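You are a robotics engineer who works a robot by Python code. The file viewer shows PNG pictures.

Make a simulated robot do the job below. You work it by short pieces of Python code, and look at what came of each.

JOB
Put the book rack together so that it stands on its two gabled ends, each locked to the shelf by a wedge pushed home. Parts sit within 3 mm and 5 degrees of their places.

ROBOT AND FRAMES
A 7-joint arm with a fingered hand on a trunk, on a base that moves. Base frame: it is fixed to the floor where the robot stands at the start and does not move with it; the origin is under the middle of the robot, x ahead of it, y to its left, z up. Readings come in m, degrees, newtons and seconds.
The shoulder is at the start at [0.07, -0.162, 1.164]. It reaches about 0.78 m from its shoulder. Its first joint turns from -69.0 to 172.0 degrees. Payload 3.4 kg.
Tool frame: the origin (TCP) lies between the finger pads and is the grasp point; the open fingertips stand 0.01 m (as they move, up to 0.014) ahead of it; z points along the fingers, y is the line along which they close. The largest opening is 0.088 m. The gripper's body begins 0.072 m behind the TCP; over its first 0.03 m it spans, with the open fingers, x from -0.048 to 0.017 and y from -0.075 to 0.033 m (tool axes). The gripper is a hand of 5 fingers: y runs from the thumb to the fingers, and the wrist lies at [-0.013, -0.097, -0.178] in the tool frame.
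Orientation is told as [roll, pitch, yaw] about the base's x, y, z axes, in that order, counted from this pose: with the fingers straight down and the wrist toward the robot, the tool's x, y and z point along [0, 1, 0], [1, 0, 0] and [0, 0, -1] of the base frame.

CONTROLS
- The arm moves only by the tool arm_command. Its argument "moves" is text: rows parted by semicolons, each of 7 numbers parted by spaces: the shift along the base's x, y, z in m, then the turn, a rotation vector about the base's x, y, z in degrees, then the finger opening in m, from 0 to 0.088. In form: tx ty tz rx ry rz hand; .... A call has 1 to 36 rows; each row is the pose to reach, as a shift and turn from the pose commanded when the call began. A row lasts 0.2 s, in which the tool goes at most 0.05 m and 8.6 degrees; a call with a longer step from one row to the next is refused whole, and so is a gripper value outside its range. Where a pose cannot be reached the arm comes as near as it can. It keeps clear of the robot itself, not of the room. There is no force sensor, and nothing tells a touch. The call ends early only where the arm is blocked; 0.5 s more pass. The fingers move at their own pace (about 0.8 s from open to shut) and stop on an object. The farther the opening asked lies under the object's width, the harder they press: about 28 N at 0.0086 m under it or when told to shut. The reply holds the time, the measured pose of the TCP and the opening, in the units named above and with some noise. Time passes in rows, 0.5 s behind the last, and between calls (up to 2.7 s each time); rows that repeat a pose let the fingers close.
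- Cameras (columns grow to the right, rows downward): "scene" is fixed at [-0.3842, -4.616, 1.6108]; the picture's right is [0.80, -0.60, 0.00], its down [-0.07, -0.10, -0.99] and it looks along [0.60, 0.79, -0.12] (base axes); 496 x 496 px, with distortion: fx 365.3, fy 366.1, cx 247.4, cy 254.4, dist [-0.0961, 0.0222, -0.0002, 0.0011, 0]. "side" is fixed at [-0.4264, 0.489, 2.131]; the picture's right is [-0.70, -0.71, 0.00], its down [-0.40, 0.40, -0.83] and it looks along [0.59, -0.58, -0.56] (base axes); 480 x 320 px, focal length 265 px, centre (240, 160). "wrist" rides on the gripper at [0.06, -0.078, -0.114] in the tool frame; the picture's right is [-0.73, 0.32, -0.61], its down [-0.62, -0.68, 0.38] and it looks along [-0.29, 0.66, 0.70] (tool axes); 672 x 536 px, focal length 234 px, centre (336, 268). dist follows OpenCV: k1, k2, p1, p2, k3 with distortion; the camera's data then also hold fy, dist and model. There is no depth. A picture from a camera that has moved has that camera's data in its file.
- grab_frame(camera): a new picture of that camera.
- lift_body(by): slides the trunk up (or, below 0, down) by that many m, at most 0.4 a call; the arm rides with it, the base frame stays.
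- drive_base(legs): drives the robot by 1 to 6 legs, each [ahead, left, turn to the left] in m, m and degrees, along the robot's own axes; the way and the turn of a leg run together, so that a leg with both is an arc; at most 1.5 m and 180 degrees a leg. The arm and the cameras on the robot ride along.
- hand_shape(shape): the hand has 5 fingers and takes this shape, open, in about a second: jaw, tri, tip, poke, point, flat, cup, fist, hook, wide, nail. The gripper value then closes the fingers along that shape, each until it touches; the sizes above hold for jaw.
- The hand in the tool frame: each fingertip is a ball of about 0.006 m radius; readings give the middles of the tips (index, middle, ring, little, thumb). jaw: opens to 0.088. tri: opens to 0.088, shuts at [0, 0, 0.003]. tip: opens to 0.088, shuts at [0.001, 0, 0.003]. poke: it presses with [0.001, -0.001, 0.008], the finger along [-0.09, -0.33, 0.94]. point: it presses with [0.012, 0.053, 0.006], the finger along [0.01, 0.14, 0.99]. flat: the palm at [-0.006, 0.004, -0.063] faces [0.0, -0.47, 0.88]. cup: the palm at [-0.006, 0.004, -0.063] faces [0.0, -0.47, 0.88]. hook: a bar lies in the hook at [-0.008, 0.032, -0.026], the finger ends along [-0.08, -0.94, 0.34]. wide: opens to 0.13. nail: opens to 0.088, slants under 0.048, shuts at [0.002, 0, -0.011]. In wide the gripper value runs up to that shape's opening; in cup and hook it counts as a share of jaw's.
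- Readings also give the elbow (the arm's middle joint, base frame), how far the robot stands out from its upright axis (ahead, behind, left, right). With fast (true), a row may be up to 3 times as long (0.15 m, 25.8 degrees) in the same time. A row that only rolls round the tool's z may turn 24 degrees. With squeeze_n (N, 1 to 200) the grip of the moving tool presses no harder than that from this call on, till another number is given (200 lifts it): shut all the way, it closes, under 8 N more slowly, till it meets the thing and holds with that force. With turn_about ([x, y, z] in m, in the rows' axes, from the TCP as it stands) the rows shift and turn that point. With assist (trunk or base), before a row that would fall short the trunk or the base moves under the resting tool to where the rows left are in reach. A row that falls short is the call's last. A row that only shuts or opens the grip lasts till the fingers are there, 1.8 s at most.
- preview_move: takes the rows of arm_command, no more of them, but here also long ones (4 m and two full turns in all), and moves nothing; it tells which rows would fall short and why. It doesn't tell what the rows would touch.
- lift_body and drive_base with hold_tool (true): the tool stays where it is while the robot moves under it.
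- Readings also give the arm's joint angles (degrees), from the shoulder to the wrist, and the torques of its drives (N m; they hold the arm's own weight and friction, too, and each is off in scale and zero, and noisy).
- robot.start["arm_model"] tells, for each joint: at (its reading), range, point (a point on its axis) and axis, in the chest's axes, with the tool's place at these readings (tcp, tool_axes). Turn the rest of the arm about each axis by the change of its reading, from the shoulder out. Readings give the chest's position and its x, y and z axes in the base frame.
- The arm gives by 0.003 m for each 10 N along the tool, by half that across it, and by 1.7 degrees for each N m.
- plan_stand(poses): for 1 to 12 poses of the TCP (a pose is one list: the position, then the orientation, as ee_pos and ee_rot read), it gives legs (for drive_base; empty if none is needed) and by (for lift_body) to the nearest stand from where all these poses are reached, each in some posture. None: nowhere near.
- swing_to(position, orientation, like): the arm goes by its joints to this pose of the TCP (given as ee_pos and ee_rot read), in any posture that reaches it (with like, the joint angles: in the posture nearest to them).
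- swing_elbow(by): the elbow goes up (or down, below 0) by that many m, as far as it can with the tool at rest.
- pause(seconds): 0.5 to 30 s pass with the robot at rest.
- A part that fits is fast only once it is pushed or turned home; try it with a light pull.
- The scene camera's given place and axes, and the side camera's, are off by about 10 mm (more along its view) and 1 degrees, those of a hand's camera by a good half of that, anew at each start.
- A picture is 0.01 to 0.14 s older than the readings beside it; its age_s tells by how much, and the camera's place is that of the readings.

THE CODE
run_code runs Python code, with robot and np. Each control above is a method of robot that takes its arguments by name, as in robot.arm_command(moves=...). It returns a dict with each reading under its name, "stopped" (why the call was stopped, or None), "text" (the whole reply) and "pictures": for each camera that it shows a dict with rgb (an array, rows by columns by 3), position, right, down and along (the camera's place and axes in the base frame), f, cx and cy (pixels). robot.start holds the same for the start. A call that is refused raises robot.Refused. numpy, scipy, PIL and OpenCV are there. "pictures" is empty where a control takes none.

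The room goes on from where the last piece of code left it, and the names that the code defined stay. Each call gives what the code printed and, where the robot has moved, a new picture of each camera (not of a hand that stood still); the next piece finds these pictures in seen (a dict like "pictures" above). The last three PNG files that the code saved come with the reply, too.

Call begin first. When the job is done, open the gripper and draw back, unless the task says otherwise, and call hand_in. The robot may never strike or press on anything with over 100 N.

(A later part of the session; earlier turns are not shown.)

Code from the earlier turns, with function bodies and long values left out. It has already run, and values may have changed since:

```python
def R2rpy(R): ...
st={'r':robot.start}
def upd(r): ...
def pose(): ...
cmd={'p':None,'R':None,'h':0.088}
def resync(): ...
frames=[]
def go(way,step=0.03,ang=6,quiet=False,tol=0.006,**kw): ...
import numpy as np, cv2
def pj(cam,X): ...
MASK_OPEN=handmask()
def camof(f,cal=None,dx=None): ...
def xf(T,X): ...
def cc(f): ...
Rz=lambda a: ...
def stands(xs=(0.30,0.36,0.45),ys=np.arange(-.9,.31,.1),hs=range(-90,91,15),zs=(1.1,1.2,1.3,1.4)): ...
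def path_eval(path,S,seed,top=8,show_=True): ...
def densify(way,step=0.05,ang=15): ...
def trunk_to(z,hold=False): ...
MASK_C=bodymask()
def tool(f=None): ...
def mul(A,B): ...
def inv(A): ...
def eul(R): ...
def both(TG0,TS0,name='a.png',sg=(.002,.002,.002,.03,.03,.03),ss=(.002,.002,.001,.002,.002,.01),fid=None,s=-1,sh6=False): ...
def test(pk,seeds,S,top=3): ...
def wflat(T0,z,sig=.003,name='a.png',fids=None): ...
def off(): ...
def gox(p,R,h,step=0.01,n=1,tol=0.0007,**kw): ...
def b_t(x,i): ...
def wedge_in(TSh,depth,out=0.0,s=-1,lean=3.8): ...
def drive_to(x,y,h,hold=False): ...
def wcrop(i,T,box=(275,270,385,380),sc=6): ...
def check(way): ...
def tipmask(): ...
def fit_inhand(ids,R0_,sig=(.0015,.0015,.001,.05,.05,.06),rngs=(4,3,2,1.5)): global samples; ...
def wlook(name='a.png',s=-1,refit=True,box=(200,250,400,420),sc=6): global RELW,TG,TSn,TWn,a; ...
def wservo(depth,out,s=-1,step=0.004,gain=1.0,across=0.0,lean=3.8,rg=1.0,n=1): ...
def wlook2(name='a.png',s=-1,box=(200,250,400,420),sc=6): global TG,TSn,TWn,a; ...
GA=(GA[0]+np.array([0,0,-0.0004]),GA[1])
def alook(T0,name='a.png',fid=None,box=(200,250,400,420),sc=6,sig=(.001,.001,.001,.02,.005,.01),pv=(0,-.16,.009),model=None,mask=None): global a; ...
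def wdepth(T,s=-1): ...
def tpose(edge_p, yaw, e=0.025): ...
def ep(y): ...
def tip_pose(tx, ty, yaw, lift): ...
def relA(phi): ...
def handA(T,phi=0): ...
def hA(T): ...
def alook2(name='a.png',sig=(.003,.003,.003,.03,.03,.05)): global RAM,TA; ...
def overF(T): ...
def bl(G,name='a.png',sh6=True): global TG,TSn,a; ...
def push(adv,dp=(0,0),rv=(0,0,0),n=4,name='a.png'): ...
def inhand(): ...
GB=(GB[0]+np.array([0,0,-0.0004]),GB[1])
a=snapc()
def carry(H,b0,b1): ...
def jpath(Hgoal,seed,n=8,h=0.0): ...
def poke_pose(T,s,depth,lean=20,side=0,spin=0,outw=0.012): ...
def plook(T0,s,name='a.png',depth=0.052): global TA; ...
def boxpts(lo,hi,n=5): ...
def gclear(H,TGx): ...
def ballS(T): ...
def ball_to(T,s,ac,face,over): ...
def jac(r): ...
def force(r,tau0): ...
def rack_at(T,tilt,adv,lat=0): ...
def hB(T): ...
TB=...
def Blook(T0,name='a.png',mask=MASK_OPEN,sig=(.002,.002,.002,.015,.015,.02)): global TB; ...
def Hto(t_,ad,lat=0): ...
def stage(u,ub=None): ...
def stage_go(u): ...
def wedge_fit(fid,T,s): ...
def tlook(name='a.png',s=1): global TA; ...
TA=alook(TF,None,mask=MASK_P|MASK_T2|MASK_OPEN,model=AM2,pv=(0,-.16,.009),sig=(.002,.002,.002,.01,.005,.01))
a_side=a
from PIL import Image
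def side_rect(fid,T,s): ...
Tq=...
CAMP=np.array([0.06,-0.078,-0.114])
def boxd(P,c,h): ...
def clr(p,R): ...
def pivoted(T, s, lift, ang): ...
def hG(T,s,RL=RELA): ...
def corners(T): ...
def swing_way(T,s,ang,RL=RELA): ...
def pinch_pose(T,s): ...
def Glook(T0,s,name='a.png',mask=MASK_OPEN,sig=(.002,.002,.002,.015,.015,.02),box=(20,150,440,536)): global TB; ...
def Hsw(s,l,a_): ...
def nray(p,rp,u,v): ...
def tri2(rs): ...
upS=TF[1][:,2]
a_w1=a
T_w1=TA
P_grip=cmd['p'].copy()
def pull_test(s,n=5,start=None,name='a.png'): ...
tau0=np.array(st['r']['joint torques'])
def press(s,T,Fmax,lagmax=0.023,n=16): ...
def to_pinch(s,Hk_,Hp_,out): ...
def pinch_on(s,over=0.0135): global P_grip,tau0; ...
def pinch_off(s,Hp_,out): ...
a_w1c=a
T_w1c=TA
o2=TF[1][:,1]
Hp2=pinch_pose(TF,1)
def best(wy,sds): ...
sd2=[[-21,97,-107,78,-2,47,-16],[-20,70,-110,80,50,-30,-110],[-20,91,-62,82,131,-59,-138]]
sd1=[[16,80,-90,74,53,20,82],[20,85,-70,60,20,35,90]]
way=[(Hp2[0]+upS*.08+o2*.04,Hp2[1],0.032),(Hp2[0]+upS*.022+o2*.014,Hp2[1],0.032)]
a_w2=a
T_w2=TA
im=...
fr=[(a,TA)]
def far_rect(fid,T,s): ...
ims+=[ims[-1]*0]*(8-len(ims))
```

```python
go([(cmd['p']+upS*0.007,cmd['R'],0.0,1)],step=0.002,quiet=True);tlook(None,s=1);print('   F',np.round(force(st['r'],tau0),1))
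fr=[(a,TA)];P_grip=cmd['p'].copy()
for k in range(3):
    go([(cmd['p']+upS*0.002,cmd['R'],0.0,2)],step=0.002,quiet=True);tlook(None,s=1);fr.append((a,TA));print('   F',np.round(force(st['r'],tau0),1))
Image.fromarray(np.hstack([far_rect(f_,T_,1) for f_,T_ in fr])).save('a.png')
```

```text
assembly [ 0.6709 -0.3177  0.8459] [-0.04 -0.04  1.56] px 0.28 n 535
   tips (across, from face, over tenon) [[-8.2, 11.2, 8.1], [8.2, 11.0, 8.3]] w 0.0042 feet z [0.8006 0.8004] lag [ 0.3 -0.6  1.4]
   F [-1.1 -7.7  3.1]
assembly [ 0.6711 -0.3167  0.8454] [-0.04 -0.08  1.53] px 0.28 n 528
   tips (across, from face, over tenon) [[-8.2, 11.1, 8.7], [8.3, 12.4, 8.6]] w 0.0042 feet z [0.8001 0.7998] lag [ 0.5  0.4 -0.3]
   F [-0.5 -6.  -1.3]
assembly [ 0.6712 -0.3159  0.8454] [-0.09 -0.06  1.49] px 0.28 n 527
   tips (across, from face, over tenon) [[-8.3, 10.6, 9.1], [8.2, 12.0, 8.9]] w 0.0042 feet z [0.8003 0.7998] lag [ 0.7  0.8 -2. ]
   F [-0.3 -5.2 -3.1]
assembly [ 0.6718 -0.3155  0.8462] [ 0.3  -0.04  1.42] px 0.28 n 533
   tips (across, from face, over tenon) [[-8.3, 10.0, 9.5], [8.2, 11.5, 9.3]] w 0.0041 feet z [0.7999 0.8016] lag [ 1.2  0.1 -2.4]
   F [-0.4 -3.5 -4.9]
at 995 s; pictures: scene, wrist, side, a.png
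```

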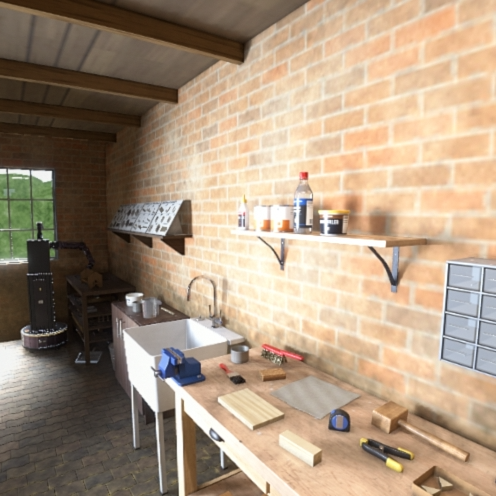

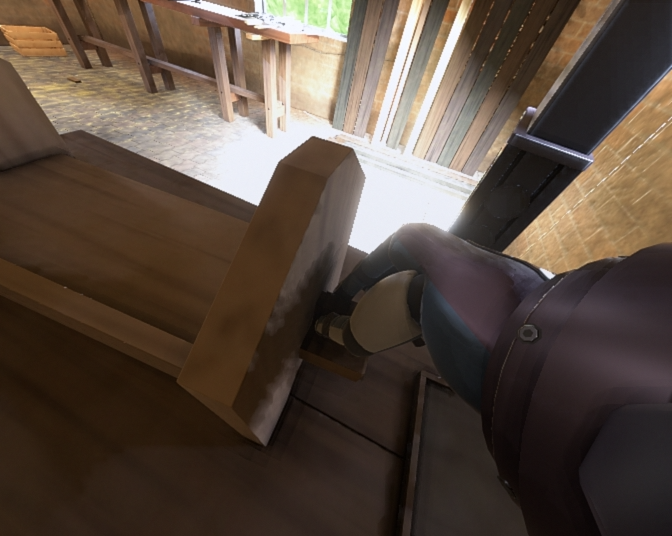

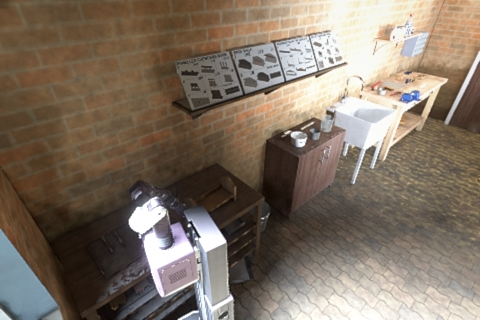

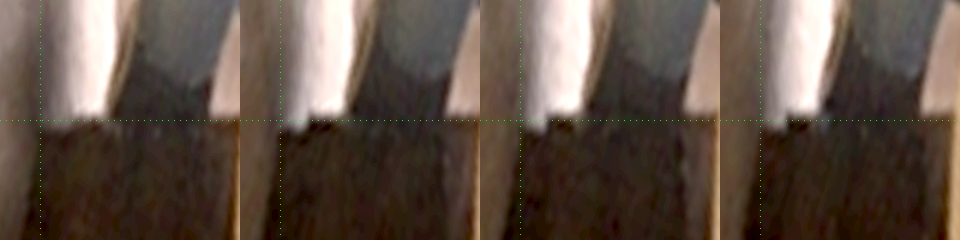

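```python
go([(cmd['p']+upS*0.003,cmd['R'],0.0,2)],step=0.002,quiet=True);tlook(None,s=1);fr=[(a,TA)]
for k in range(3):
    upd(robot.pause(seconds=5));tlook(None,s=1);fr.append((a,TA));print('   F',np.round(force(st['r'],tau0),1))
Image.fromarray(np.hstack([far_rect(f_,T_,1) for f_,T_ in fr])).save('a.png')
```

```text
assembly [ 0.6717 -0.3161  0.8483] [ 0.76 -0.06  1.42] px 0.27 n 529
   tips (across, from face, over tenon) [[-8.3, 10.2, 9.5], [8.2, 11.7, 9.4]] w 0.0041 feet z [0.8008 0.805 ] lag [ 0.9 -0.8 -1.5]
assembly [ 0.6717 -0.3161  0.8483] [ 0.77 -0.05  1.39] px 0.27 n 523
   tips (across, from face, over tenon) [[-8.4, 10.5, 9.4], [8.1, 12.0, 9.2]] w 0.0041 feet z [0.8008 0.805 ] lag [ 1.  -0.5 -1.6]
   F [-0.3 -3.8 -5.7]
assembly [ 0.6719 -0.3161  0.8483] [ 0.78 -0.06  1.43] px 0.28 n 533
   tips (across, from face, over tenon) [[-8.4, 10.5, 9.4], [8.1, 12.0, 9.2]] w 0.0041 feet z [0.8008 0.8051] lag [ 1.  -0.5 -1.5]
   F [-0.1 -3.6 -5.4]
assembly [ 0.672  -0.316   0.8477] [ 0.76 -0.07  1.41] px 0.27 n 534
   tips (across, from face, over tenon) [[-8.4, 10.5, 9.3], [8.1, 12.1, 9.1]] w 0.0042 feet z [0.8002 0.8044] lag [ 1.  -0.4 -1.5]
   F [ 0.  -3.2 -5.4]
at 1010 s; pictures: scene, wrist, side, a.png
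```

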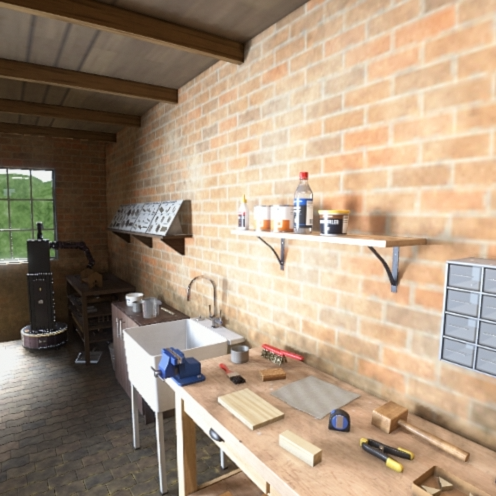

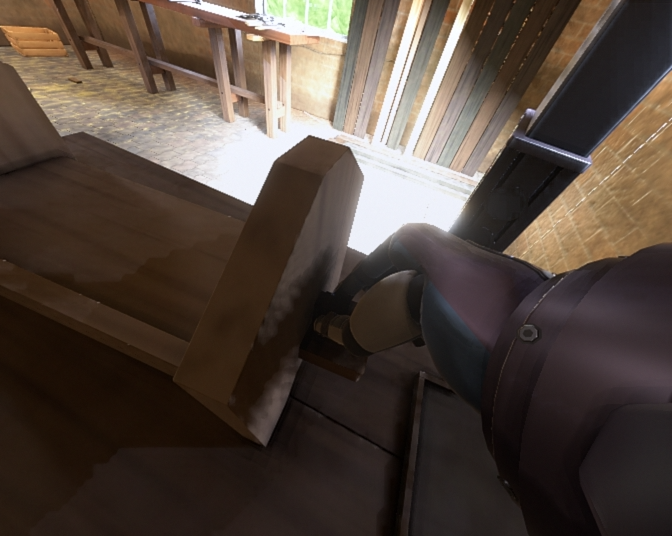

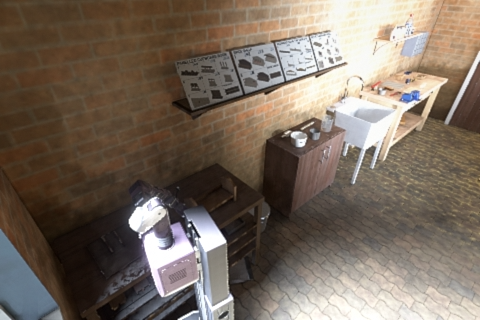

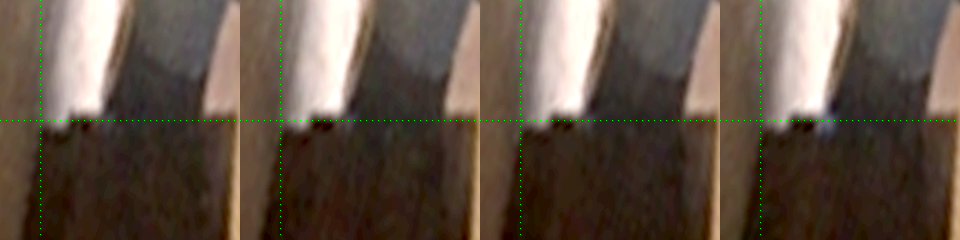

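```python
go([(P_grip+upS*0.001,cmd['R'],0.0,2)],step=0.0015,quiet=True);tlook(None,s=1)
go([(cmd['p'],cmd['R'],0.032,4)],squeeze_n=200,quiet=True)
go([(cmd['p']+upS*0.004+o2*0.002,cmd['R'],0.032),(Hp2[0]+upS*.022+o2*.014,Hp2[1],0.032)],step=0.006,quiet=True);tlook('b.png',s=1);a_w2c=a;T_w2c=TA
both(mul(TA,GB),TA,None,sg=(.001,.001,.001,.02,.01,.01),ss=(.001,.001,.001,.02,.004,.01),fid=a,s=1,sh6=True)
Image.fromarray(np.hstack([far_rect(a_w1,T_w1,-1),far_rect(a_w1c,T_w1c,-1),far_rect(a_w2,T_w2,1),far_rect(a_w2c,T_w2c,1)])).save('a.png')
```

```text
assembly [ 0.6713 -0.3146  0.8453] [ 0.01 -0.06  1.42] px 0.29 n 527
   tips (across, from face, over tenon) [[-8.3, 10.4, 8.8], [8.2, 11.4, 8.7]] w 0.0042 feet z [0.7999 0.8   ] lag [1.8 0.8 1. ]
assembly [ 0.6714 -0.3146  0.8459] [-0.02  0.02  1.39] px 0.24 n 540
   tips (across, from face, over tenon) [[-22.1, 25.5, 35.0], [22.2, 26.1, 36.8]] w 0.0332 feet z [0.8006 0.8005] lag [ 1.5  2.  -0.5]
fit px 0.16/0.15 n 252/255 | mortise off: across -0.21 up -0.11 gap 2.62 mm | tilt(top inward+) 0.12 yaw -0.01 roll -0.05 | shelf [ 0.6714 -0.317   0.8456] [-0.04 -0.05  1.29] sd [0.08 0.11 0.1 ] [0.19 1.22 0.65]
at 1015 s; pictures: scene, wrist, side, b.png, a.png
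```

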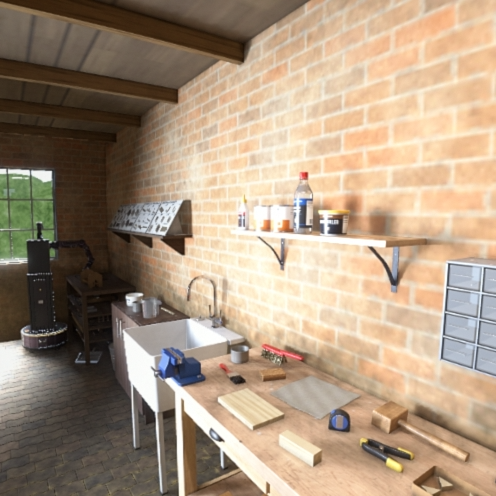

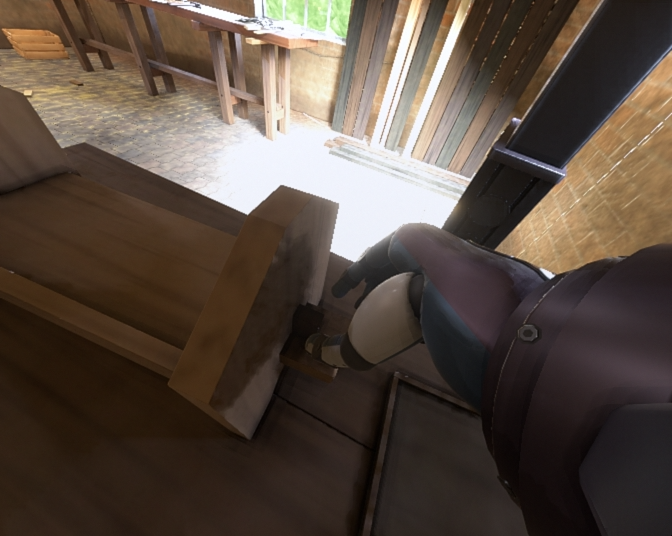

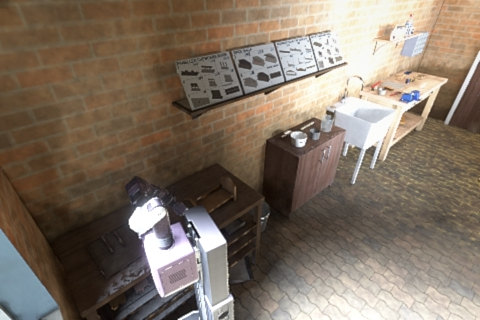

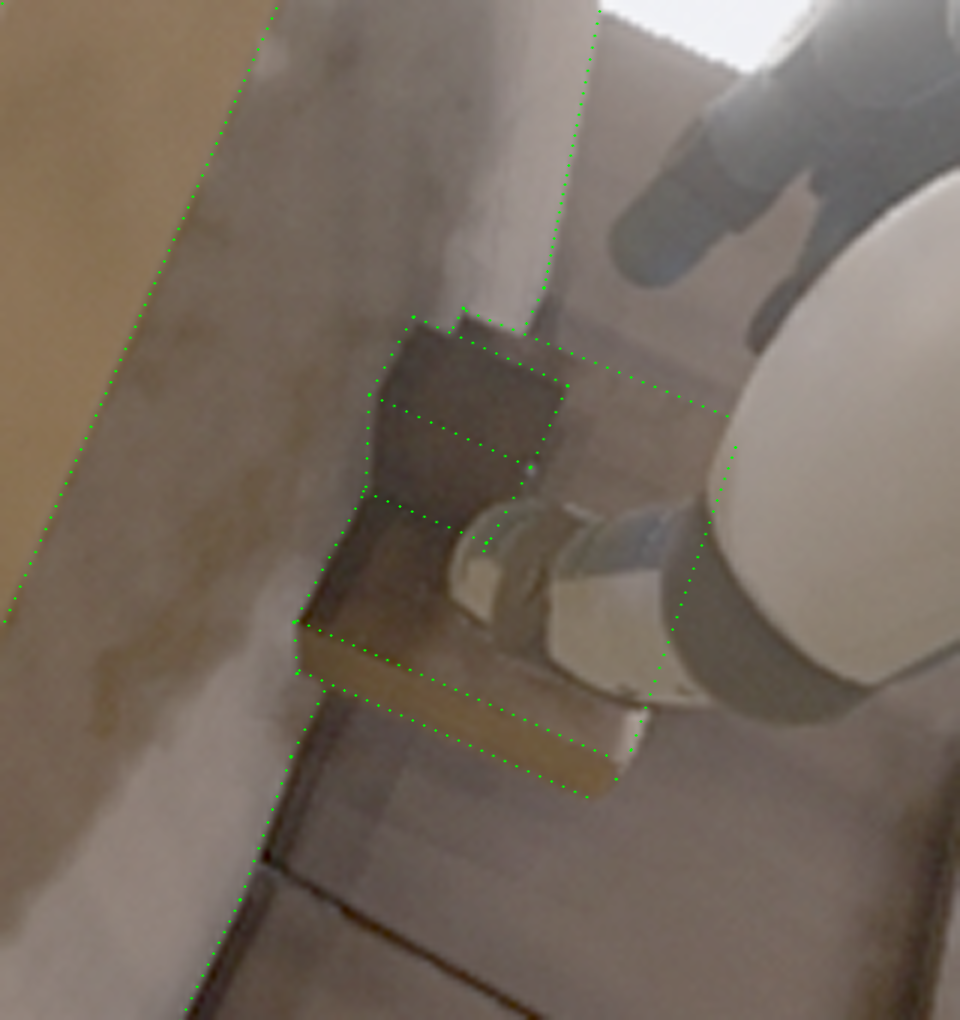

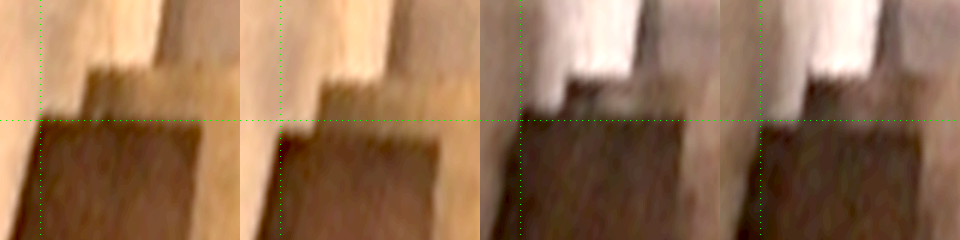

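```python
go([(Hp2[0]+upS*.08+o2*.045,Hp2[1],0.032),(Hp2[0]+upS*.12+o2*.055,Hp2[1],0.032)],step=0.025)
TF=(np.array([0.671,-0.3146,0.8452]),Rz(1.4))
for ang in (26,32):
    T=pivoted(TF,-1,0,ang);print(ang,corners(T))
    for s,sds in ((1,sd2),(-1,sd1+[[16,95,-90,74,-127,-39,-98]])):
        o=s*T[1][:,1];Hk_=poke_pose(T,s,0.054,18,-4,5);Hp_=pinch_pose(T,s)
        wy=[Hp_,(Hp_[0]+upS*.10+o*.05,Hp_[1]),(Hk_[0]+upS*.12+o*.045,Hk_[1]),(Hk_[0]+upS*.06+o*.025,Hk_[1]),(Hk_[0]-upS*.02,Hk_[1])]
        print('  s',s,best(wy,sds))
```

```text
pos [0.6661, -0.0789, 1.0011] rot [30.0, 0.0, -178.5] w 0.0332 err mm [1.  0.7 1.1] deg [-0.  -0.   0.2] q [-20.8, 117.3, -101.9, 95.4, -11.6, 49.2, -9.6] tau [-0.56, 12.47, -3.38, -1.54, -0.26, 0.4, -0.02]
26 [[0.751, -0.481], [0.884, -0.411], [0.596, -0.182], [0.729, -0.113], [0.838, -0.485], [0.643, -0.109]]
  s 1 (np.float64(19.79265885829033), [0.22, 0.2, 75.0, 1.2], [-23.0, 102.0, -102.0, 97.0, -38.0, 18.0, -1.0])
  s -1 (np.float64(39.84128650354327), [0.16, -0.8, 75.0, 1.2], [41.0, 76.0, -64.0, 63.0, 95.0, -20.0, 38.0])
32 [[0.784, -0.47], [0.91, -0.387], [0.599, -0.189], [0.725, -0.107], [0.871, -0.465], [0.638, -0.111]]
  s 1 (np.float64(24.950588902805897), [0.22, 0.2, 90.0, 1.2], [-35.0, 84.0, -114.0, 91.0, 58.0, 19.0, -88.0])
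  s -1 (np.float64(25.296832626599027), [0.16, -0.8, 90.0, 1.1], [-26.0, 105.0, -38.0, 53.0, 29.0, 30.0, 142.0])
at 1017 s; pictures: scene, wrist, side
```

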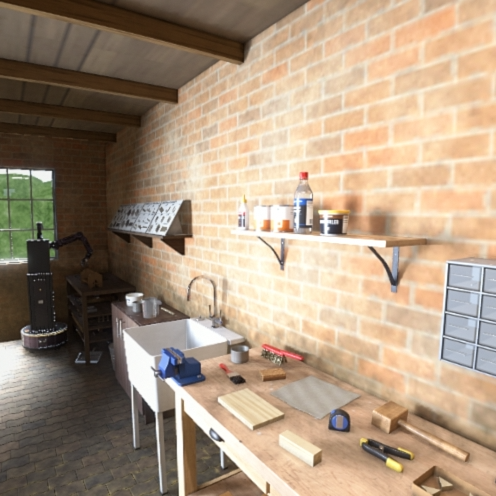

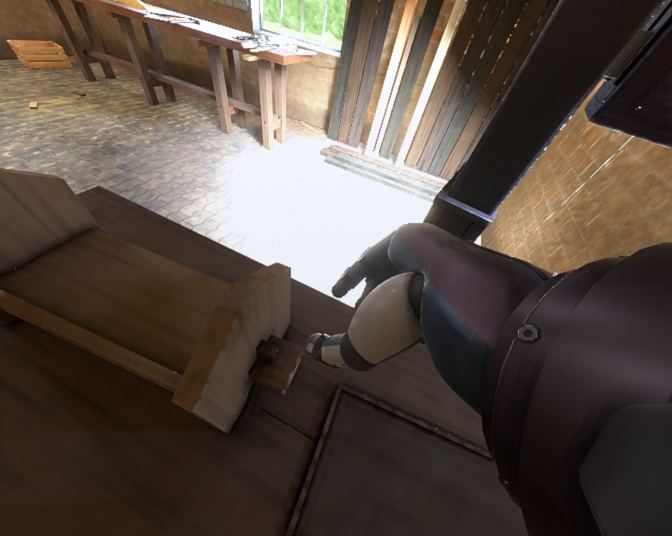

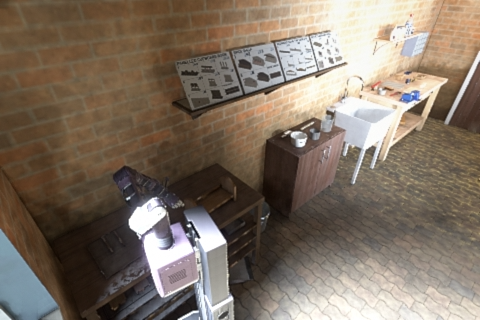

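```python
S=stands(xs=(0.32,0.37),ys=np.arange(-.3,.21,.1),hs=range(45,106,15),zs=(1.25,1.32,1.4))
S=S[np.hypot(S[:,0]-.414,S[:,1]+.502)>0.33]
wyA=swing_way(TF,-1,26)
for sd in ([-20,110,-95,95,-40,30,-50],[-20,100,-100,90,-100,20,0]):
    sc,Qs=path_eval(densify(wyA,0.05,10),S,sd,0,show_=False)
    sc2=np.minimum(sc,np.abs(Qs[:,:,5]).min(0)+10)
    for j in np.argsort(-sc2)[:4]: print(np.round(S[j],2),round(sc[j]),round(sc2[j]),np.round(Qs[0,j]),np.round(Qs[len(Qs)//2,j]),np.round(Qs[-1,j]))
```

```text
[ 0.19 -0.2  60.    1.4 ] 37 37 [ -16.  110.  -76.  107. -116.   33.   -1.] [  -3.   88.  -73.   77. -120.   41.  -26.] [   0.  103.  -73.   85. -114.   38.  -41.]
[ 0.2 -0.1 45.   1.4] 34 34 [ -17.  108.  -66.   99. -115.   37.  -18.] [   2.   83.  -64.   68. -126.   45.  -46.] [  11.   96.  -66.   77. -119.   46.  -60.]
[ 0.13 -0.3  75.    1.4 ] 34 34 [-17. 108. -80.  99. -90.  29. -15.] [ -5.  86. -78.  64. -96.  37. -38.] [ -3. 100. -79.  71. -89.  34. -53.]
[ 0.14 -0.2  60.    1.4 ] 30 30 [ -17.  108.  -71.   96. -100.   35.  -20.] [  -0.   83.  -69.   61. -110.   43.  -46.] [   6.   96.  -70.   69. -104.   43.  -60.]
[ 0.19 -0.2  60.    1.4 ] 37 37 [ -10.  109.  -80.  107. -116.   35.   -2.] [  -1.   88.  -76.   77. -120.   41.  -26.] [   2.  103.  -74.   85. -114.   39.  -41.]
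[ 0.2 -0.1 45.   1.4] 35 35 [ -11.  107.  -70.   99. -116.   40.  -20.] [   4.   83.  -67.   68. -125.   45.  -45.] [  13.   95.  -68.   77. -119.   46.  -61.]
[ 0.13 -0.3  75.    1.4 ] 34 34 [-10. 108. -84.  99. -92.  31. -15.] [ -3.  86. -80.  64. -96.  37. -38.] [ -1. 100. -80.  71. -89.  35. -53.]
[ 0.14 -0.2  60.    1.4 ] 30 30 [ -10.  107.  -75.   96. -101.   37.  -20.] [   2.   83.  -72.   61. -109.   43.  -46.] [   8.   96.  -72.   69. -104.   43.  -60.]
at 1017 s; pictures: none, as the robot has not moved
```

```python
trunk_to(1.45)
r=upd(robot.hand_shape(shape='jaw'));resync();cmd['h']=0.055
b1=np.array(st['r']['robot x, y, heading']);b0=np.array([0.185,-0.2,60.]);HA0=hG(TF,-1)
Hg=carry((HA0[0]+[0,0,0.20],HA0[1]),b0,b1);print(Hg[0],R2rpy(Hg[1]))
way=jpath(Hg,[-16,115,-76,107,-116,33,-1],n=8,h=0.055);check(way)
```

```text
t 1020.7 pos [0.6657, -0.0797, 1.22] rot [30.0, 0.0, -178.5] w 0.0332 stopped None 
  q [-20.0, 117.6, -102.4, 95.5, -12.2, 49.3, -9.2] tau [-1.47, 12.21, -3.11, -1.19, -0.35, 0.31, 0.02] elbow [0.6686, 0.1805, 1.5631] base [0.2081, 0.1917, 75.6]
[0.757  0.0623 1.1368] [  0.   0. -73.]
goal q [ -14.  119.  -79.  112. -110.   30.   -7.] [0.]
[[0.663, -0.08, 1.219], [0.672, -0.078, 1.212], [0.686, -0.071, 1.203], [0.702, -0.057, 1.191], [0.719, -0.037, 1.178], [0.735, -0.01, 1.163], [0.748, 0.023, 1.149], [0.757, 0.062, 1.137]]
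[ 0.21  0.19 75.6   1.45] margin 28 elbow z 1.56 [ -20.  116. -102.   93.  -12.   51.   -9.] [ -16.  119.  -79.  112. -110.   29.   -7.]
[[ -20.  116. -102.   93.  -12.   51.   -9.]
 [ -23.  118.  -98.   98.  -21.   46.  -11.]
 [ -24.  118.  -94.  100.  -32.   43.  -12.]
 [ -25.  118.  -91.  102.  -43.   39.  -13.]
 [ -25.  118.  -88.  104.  -55.   36.  -12.]
 [ -24.  119.  -85.  106.  -69.   33.  -11.]
 [ -22.  119.  -82.  108.  -83.   31.   -9.]
 [ -20.  119.  -80.  110.  -97.   30.   -7.]
 [ -16.  119.  -79.  112. -110.   29.   -7.]]
every row is in reach
at 1022 s; pictures: scene, wrist, side
```

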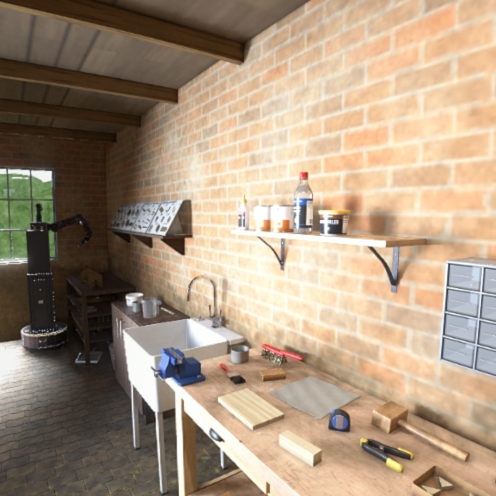

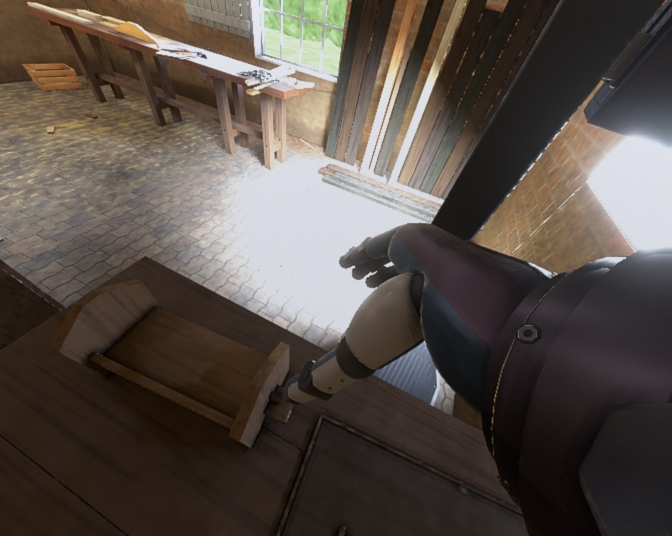

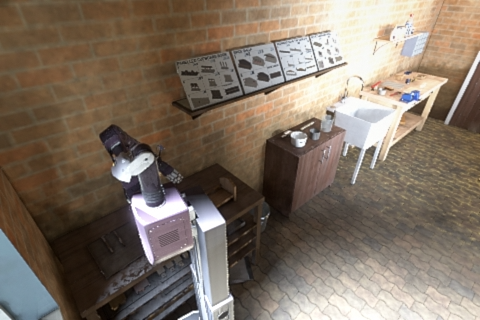

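```python
go(way,step=0.04,ang=7)
drive_to(0.20,0.19,60);drive_to(0.185,-0.2,60);trunk_to(1.40)
way=[(HA0[0]+[0,0,.075],HA0[1],0.055)];check(way+[(w[0],w[1],0) for w in wyA[1:]])
go(way,step=0.03);Glook(TF,-1)
```

```text
pos [0.7566, 0.0627, 1.1345] rot [0.0, -0.1, -73.1] w 0.0544 err mm [-0.4  0.4 -2.3] deg [-0.1 -0.  -0.1] q [-36.7, 122.4, -69.9, 113.8, -120.7, 18.4, 12.1] tau [2.5, 9.03, -2.22, -0.72, 0.03, 0.51, 0.09]
t 1030.7 pos [0.6949, -0.0795, 1.1343] rot [0.0, -0.2, -88.5] w 0.0542 stopped None 
  q [-36.7, 122.4, -69.9, 113.9, -120.7, 18.4, 12.1] tau [1.48, 9.98, -1.85, -0.62, 0.15, 0.5, 0.01] elbow [0.6628, 0.1126, 1.5583] base [0.2008, 0.1905, 59.7]
t 1033.3 pos [0.6785, -0.4689, 1.1347] rot [0.0, -0.3, -88.5] w 0.0542 stopped None 
  q [-36.7, 122.4, -69.9, 114.0, -120.8, 18.5, 12.2] tau [2.11, 8.97, -2.43, -1.05, 0.15, 0.36, 0.01] elbow [0.6462, -0.2794, 1.5587] base [0.1886, -0.2019, 59.9]
t 1034.5 pos [0.6774, -0.4718, 1.0857] rot [0.1, -0.1, -88.7] w 0.0542 stopped None 
  q [-36.8, 122.5, -69.8, 113.9, -120.6, 18.3, 12.0] tau [1.62, 9.12, -2.01, -1.16, 0.18, 0.5, -0.02] elbow [0.648, -0.2784, 1.5103] base [0.1886, -0.2021, 59.9]
[ 0.19 -0.2  59.9   1.4 ] margin 28 elbow z 1.34 [ -13.  119.  -79.  113. -112.   31.   -5.] [   2.  103.  -74.   85. -114.   40.  -41.]
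[[ -13.  119.  -79.  113. -112.   31.   -5.]
 [ -11.  105.  -78.  104. -117.   37.   -2.]
 [  -9.   90.  -78.   90. -119.   40.   -3.]
 [  -5.   90.  -77.   85. -119.   42.  -15.]
 [   3.   85.  -73.   69. -121.   41.  -39.]
 [   3.   94.  -74.   77. -117.   40.  -40.]]
every row is in reach
pos [0.6783, -0.4719, 1.0115] rot [0.1, -0.1, -88.7] w 0.0542 err mm [-0.6  0.3 -0.3] deg [-0.1 -0.1 -0.1] q [-39.6, 108.3, -59.1, 104.6, -119.8, 28.5, 9.0] tau [1.61, 9.62, -1.62, -0.48, 0.01, 0.5, 0.08]
assembly [ 0.6726 -0.3141  0.8436] [ 0.11 -0.15  1.31] px 0.08 n 544
   gable in tool [-2.9  0.6 76. ] [-90.16  -0.06 179.97] w 0.0542
   feet A [[0.6013, -0.4747, 0.7977], [0.7513, -0.4712, 0.7981]] B [[0.5941, -0.1567, 0.7984], [0.744, -0.1533, 0.7988]]
at 1036 s; pictures: scene, wrist, side, a.png
```

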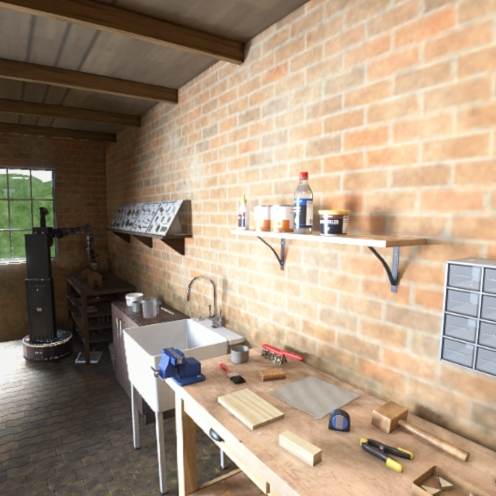

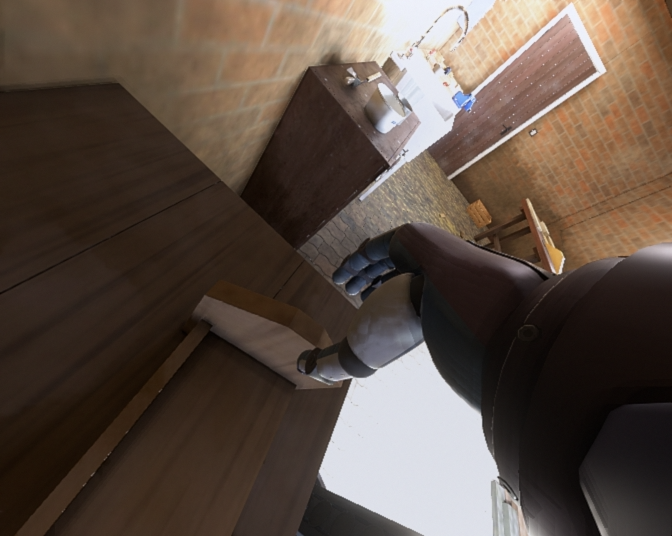

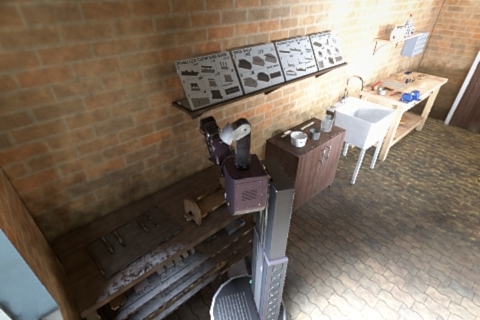

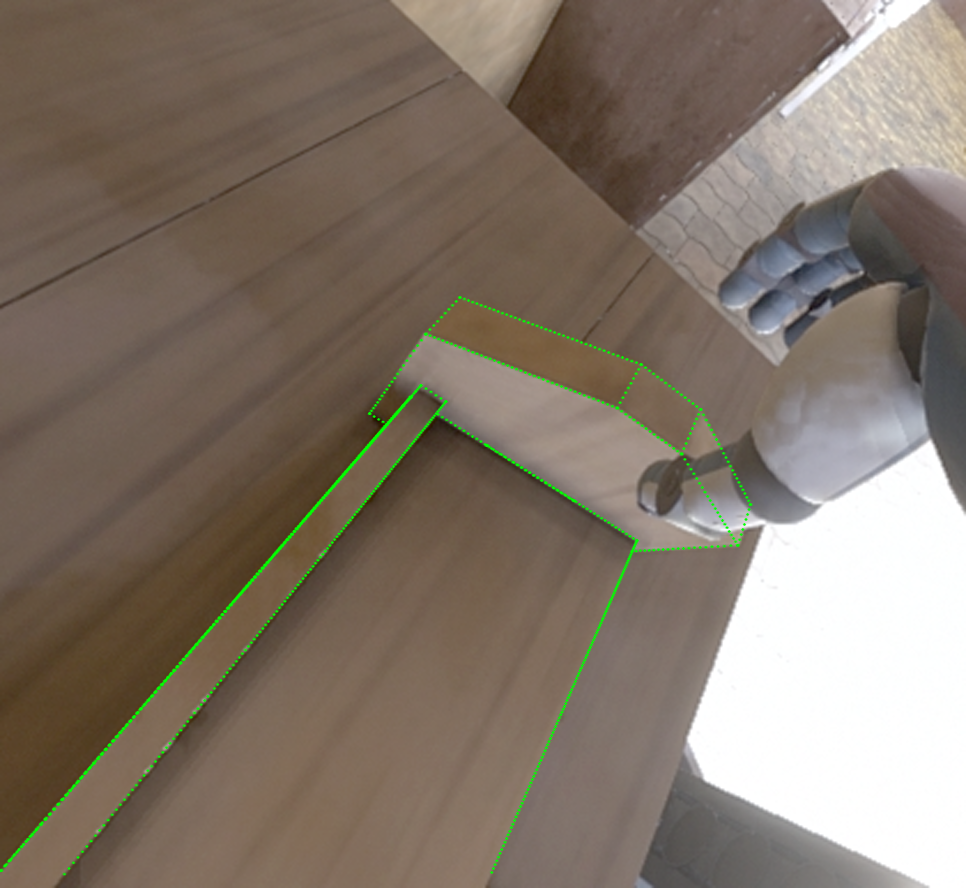

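```python
Tl=(np.r_[TB[0][:2],0.8452],Rz(eul(TB[1])[2]));H0=hG(Tl,-1)
go([(H0[0]+[0,0,.04],H0[1],0.05),(H0[0],H0[1],0.05)],step=0.012)
Glook(Tl,-1,None)
G=mul(inv(tool(a)),mul(TB,GA));ey=xf(G,np.array([0,.137,0]))[1]
assert abs(ey)<0.004
go([(cmd['p']+cmd['R'][:,1]*(ey+0.0003),cmd['R'],0.03,2)],quiet=True)
go([(cmd['p'],cmd['R'],0.0,4)],squeeze_n=200)
Glook(TB,-1,None,mask=MASK_C|MASK_OPEN)
Tl=(np.r_[TB[0][:2],0.8452],Rz(eul(TB[1])[2]));HREL=mul(inv(Tl),(cmd['p'].copy(),cmd['R'].copy()))
go([Hsw(-1,1.5,0)],step=0.003,quiet=True);Glook(pivoted(Tl,-1,1.4,0),-1,None,mask=MASK_C|MASK_OPEN)
assert eul(TB[1])[0]<-0.7
go([Hsw(-1,1.5,a_) for a_ in np.linspace(0,13,8)[1:]],step=0.007)
Glook(pivoted(Tl,-1,1.3,13),-1,mask=MASK_C|MASK_OPEN,sig=(.003,.003,.003,.02,.02,.04))
```

```text
pos [0.6816, -0.4718, 0.9376] rot [0.0, 0.0, -88.6] w 0.0497 err mm [ 1.4 -0.1  0.8] deg [-0.   0.   0.1] q [-38.0, 91.0, -48.8, 91.0, -119.4, 40.0, -2.1] tau [0.36, 10.4, -0.08, -0.94, 0.1, 0.41, 0.0]
assembly [ 0.6728 -0.3145  0.8452] [0.04 0.08 1.29] px 0.20 n 398
   gable in tool [-5.   0.7  0.6] [ -90.05    0.11 -179.93] w 0.0497
   feet A [[0.6014, -0.4751, 0.7998], [0.7513, -0.4717, 0.7996]] B [[0.5942, -0.1572, 0.8], [0.7442, -0.1538, 0.7998]]
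pos [0.6815, -0.4734, 0.9367] rot [0.1, 0.0, -88.3] w 0.0104 err mm [ 1.3 -0.7 -0.1] deg [ 0.  -0.1  0.4] q [-38.1, 91.0, -48.9, 90.9, -119.9, 39.7, -1.9] tau [-0.18, 9.81, -0.32, 0.16, 0.35, 0.47, 0.21]
assembly [ 0.6721 -0.3147  0.8444] [-0.08  0.08  1.24] px 0.22 n 389
   gable in tool [-5.7 -0.4  0.2] [ -89.93    0.14 -179.57] w 0.0104
   feet A [[0.6006, -0.4753, 0.7993], [0.7505, -0.4721, 0.7991]] B [[0.5937, -0.1574, 0.7989], [0.7436, -0.1542, 0.7987]]
assembly [ 0.6719 -0.3118  0.8486] [-1.13  0.09  1.08] px 0.25 n 382
   gable in tool [-6.2 -0.5  0.8] [ -90.25   -0.04 -179.34] w 0.0104
   feet A [[0.5999, -0.473, 0.8065], [0.7499, -0.4702, 0.8062]] B [[0.5939, -0.1551, 0.8002], [0.7439, -0.1523, 0.8]]
pos [0.7502, -0.4589, 0.9454] rot [0.2, -1.2, -75.3] w 0.009 err mm [-0.  -0.5  0.1] deg [ 0.3 -0.1  0.4] q [-34.4, 90.1, -44.9, 82.7, -121.2, 42.3, -18.8] tau [0.49, 13.71, 0.85, -2.04, -0.13, 0.89, 0.3]
assembly [ 0.7094 -0.3072  0.848 ] [-1.38 -0.02 12.81] px 0.18 n 391
   gable in tool [-6.2 -1.1  1.2] [ -89.87    0.14 -178.18] w 0.009
   feet A [[0.6717, -0.4799, 0.8064], [0.818, -0.4466, 0.8064]] B [[0.6013, -0.1699, 0.7988], [0.7476, -0.1366, 0.7988]]
at 1046 s; pictures: scene, wrist, side, a.png
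```

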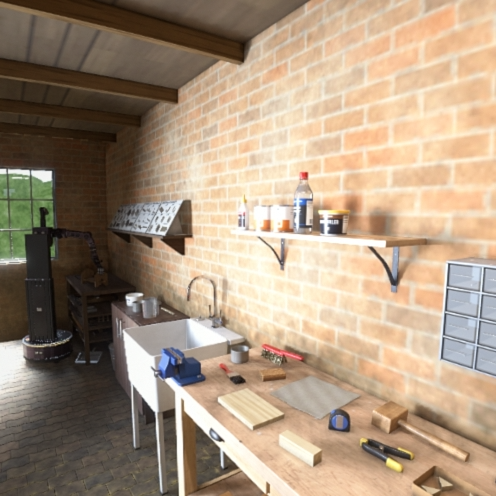

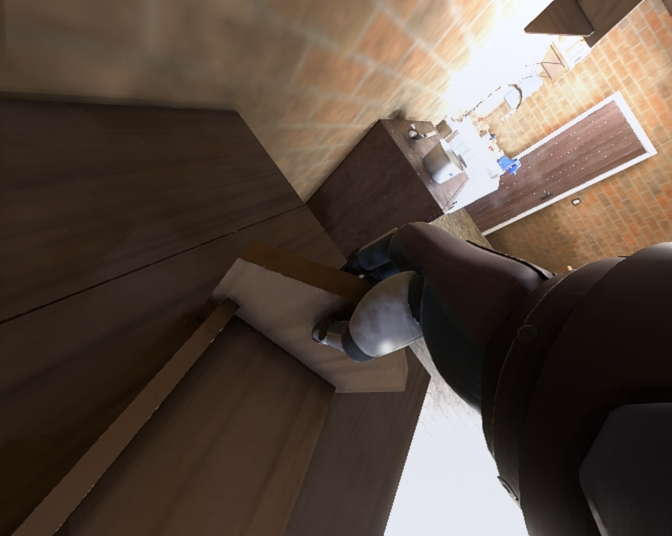

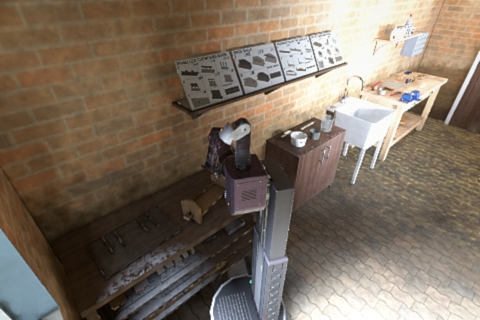

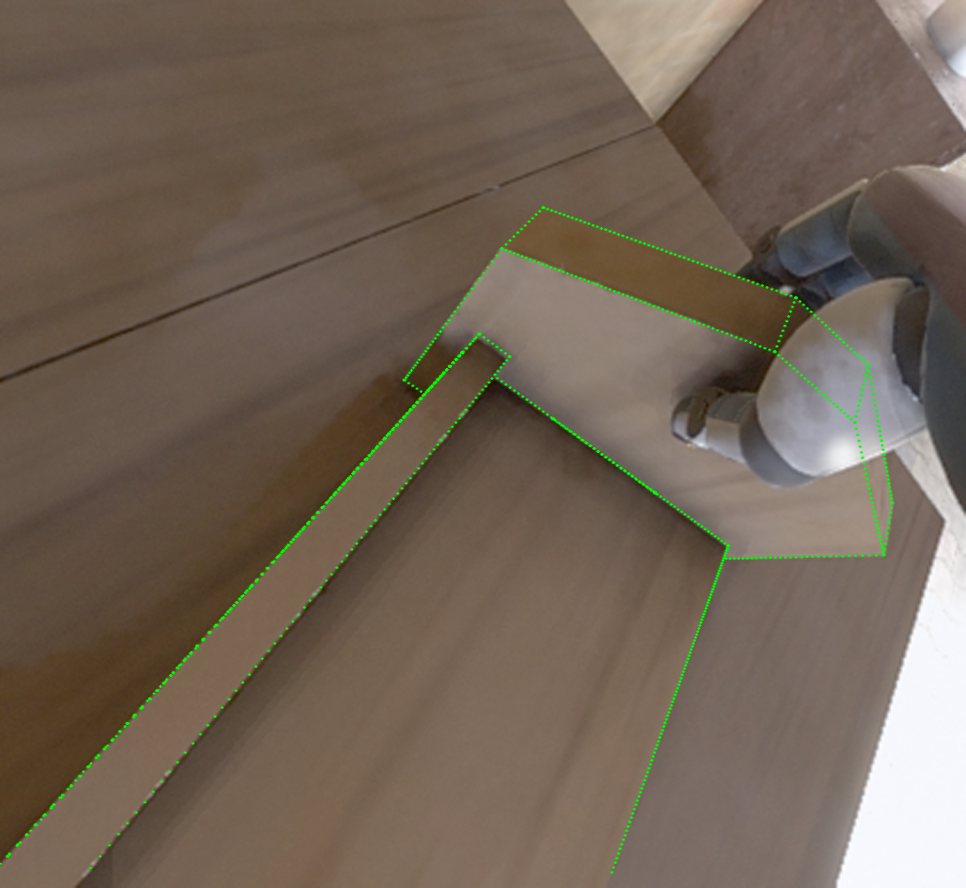

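```python
go([Hsw(-1,1.5,a_) for a_ in np.linspace(13,27,9)[1:]],step=0.007)
Glook(mul(pose(),mul(inv(tool(a)),TB)),-1,None,mask=MASK_C|MASK_OPEN,sig=(.003,.003,.003,.02,.02,.04))
go([Hsw(-1,l,27) for l in (1.0,0.5,0.2,0.0)],step=0.002,quiet=True)
Glook(mul(pose(),mul(inv(tool(a)),TB)),-1,None,mask=MASK_C|MASK_OPEN,sig=(.003,.003,.003,.02,.02,.04))
if abs(eul(TB[1])[0])<0.4:
    go([(cmd['p'],cmd['R'],0.02,2),(cmd['p'],cmd['R'],0.055,3)],quiet=True)
    go([(cmd['p']+[0,0,.05],cmd['R'],0.055),(cmd['p']+[0,0,.12],cmd['R'],0.055)],step=0.02)
    Glook(TB,-1)
    TF=(np.r_[TB[0][:2],0.8452],Rz(eul(TB[1])[2]));o2=TF[1][:,1];o1=-o2
    Hp1,Hp2=pinch_pose(TF,-1),pinch_pose(TF,1);Hk1,Hk2=poke_pose(TF,-1,0.054,18,-4,5),poke_pose(TF,1,0.054,18,-4,5)
    S=stands(xs=(0.32,0.37,0.42),ys=np.arange(-.4,.01,.1),hs=range(-15,91,15),zs=(1.1,1.2,1.3,1.4));S=S[np.hypot(S[:,0]-.414,S[:,1]+.502)>0.325]
    wy=[Hp1,(Hp1[0]+upS*.10+o1*.05,Hp1[1]),(Hp1[0]+upS*.16+o1*.05,Hp1[1])]
    test(densify(wy,0.05),[[16,80,-90,60,-120,-35,-108],[16,80,-90,60,60,30,70],[40,60,-60,70,100,-10,0]],S,3)
```

```text
pos [0.8226, -0.4307, 0.9447] rot [0.2, -1.2, -61.3] w 0.009 err mm [ 1.6 -1.  -0.6] deg [ 0.4 -0.   0.4] q [-25.8, 84.2, -39.5, 70.1, -124.7, 44.0, -42.0] tau [1.4, 15.53, 2.46, -2.5, -0.32, 0.71, 0.25]
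assembly [ 0.7492 -0.291   0.849 ] [-1.41 -0.31 25.52] px 0.15 n 382
   gable in tool [-6.6 -1.5  0.6] [ -89.79   -0.11 -176.84] w 0.009
   feet A [[0.7507, -0.4677, 0.8071], [0.886, -0.4031, 0.8079]] B [[0.6137, -0.1808, 0.7993], [0.7491, -0.1162, 0.8002]]
assembly [ 0.749  -0.2918  0.8446] [-0.07 -0.   25.43] px 0.13 n 395
   gable in tool [-6.8 -1.3  0.9] [ -89.73   -0.11 -177.19] w 0.009
   feet A [[0.7495, -0.4676, 0.7994], [0.885, -0.4032, 0.7994]] B [[0.613, -0.1804, 0.799], [0.7485, -0.116, 0.799]]
pos [0.8234, -0.4334, 1.0573] rot [0.0, 0.3, -61.8] w 0.0563 err mm [ 0.6 -0.4  0.5] deg [ 0.3  0.1 -0.1] q [-34.6, 112.1, -54.6, 86.9, -105.6, 24.5, -34.6] tau [2.19, 10.85, -0.22, -2.72, 0.01, 0.45, 0.01]
assembly [ 0.7496 -0.292   0.8446] [ 0.09 -0.05 25.41] px 0.09 n 594
   gable in tool [ -6.6  -0.7 121.2] [ -89.78   -0.11 -177.19] w 0.0563
   feet A [[0.7501, -0.4677, 0.7989], [0.8856, -0.4034, 0.7991]] B [[0.6137, -0.1805, 0.7994], [0.7492, -0.1161, 0.7996]]
[  0.19  -0.2  -15.     1.1 ] margin -99 elbow z 1.04 [  84.    6. -147.    2. -164.  -76.  -44.] [  84.    6. -147.    2. -164.  -76.  -44.]
[  0.19  -0.2  -15.     1.2 ] margin -99 elbow z 1.10 [  75.    5. -147.    2. -163.  -69.  -51.] [  75.    5. -147.    2. -163.  -69.  -51.]
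[  0.19  -0.2  -15.     1.3 ] margin -99 elbow z 1.17 [  69.    5. -147.    7. -160.  -60.  -59.] [  69.    5. -147.    7. -160.  -60.  -59.]
[  0.19  -0.2  -15.     1.1 ] margin -99 elbow z 1.05 [  83.    7. -108.    2.  -23.   76.  136.] [  83.    7. -108.    2.  -23.   76.  136.]
[  0.19  -0.2  -15.     1.2 ] margin -99 elbow z 1.10 [  74.    7. -115.    3.  -12.   68.  129.] [  74.    7. -115.    3.  -12.   68.  129.]
[  0.19  -0.2  -15.     1.3 ] margin -99 elbow z 1.19 [  71.   15. -121.   25.   -3.   50.  122.] [  71.   15. -121.   25.   -3.   50.  122.]
[  0.19  -0.2  -15.     1.1 ] margin -99 elbow z 1.07 [ 82.   6. -67.   2. 115. -77. -43.] [ 82.   6. -67.   2. 115. -77. -43.]
[  0.19  -0.2  -15.     1.2 ] margin -99 elbow z 1.10 [ 67.  15. -62.  25. 109. -66. -38.] [ 67.  15. -62.  25. 109. -66. -38.]
[  0.19  -0.2  -15.     1.3 ] margin -99 elbow z 1.15 [ 57.  13. -58.  25. 107. -60. -45.] [ 57.  13. -58.  25. 107. -60. -45.]
at 1056 s; pictures: scene, wrist, side, a.png
```

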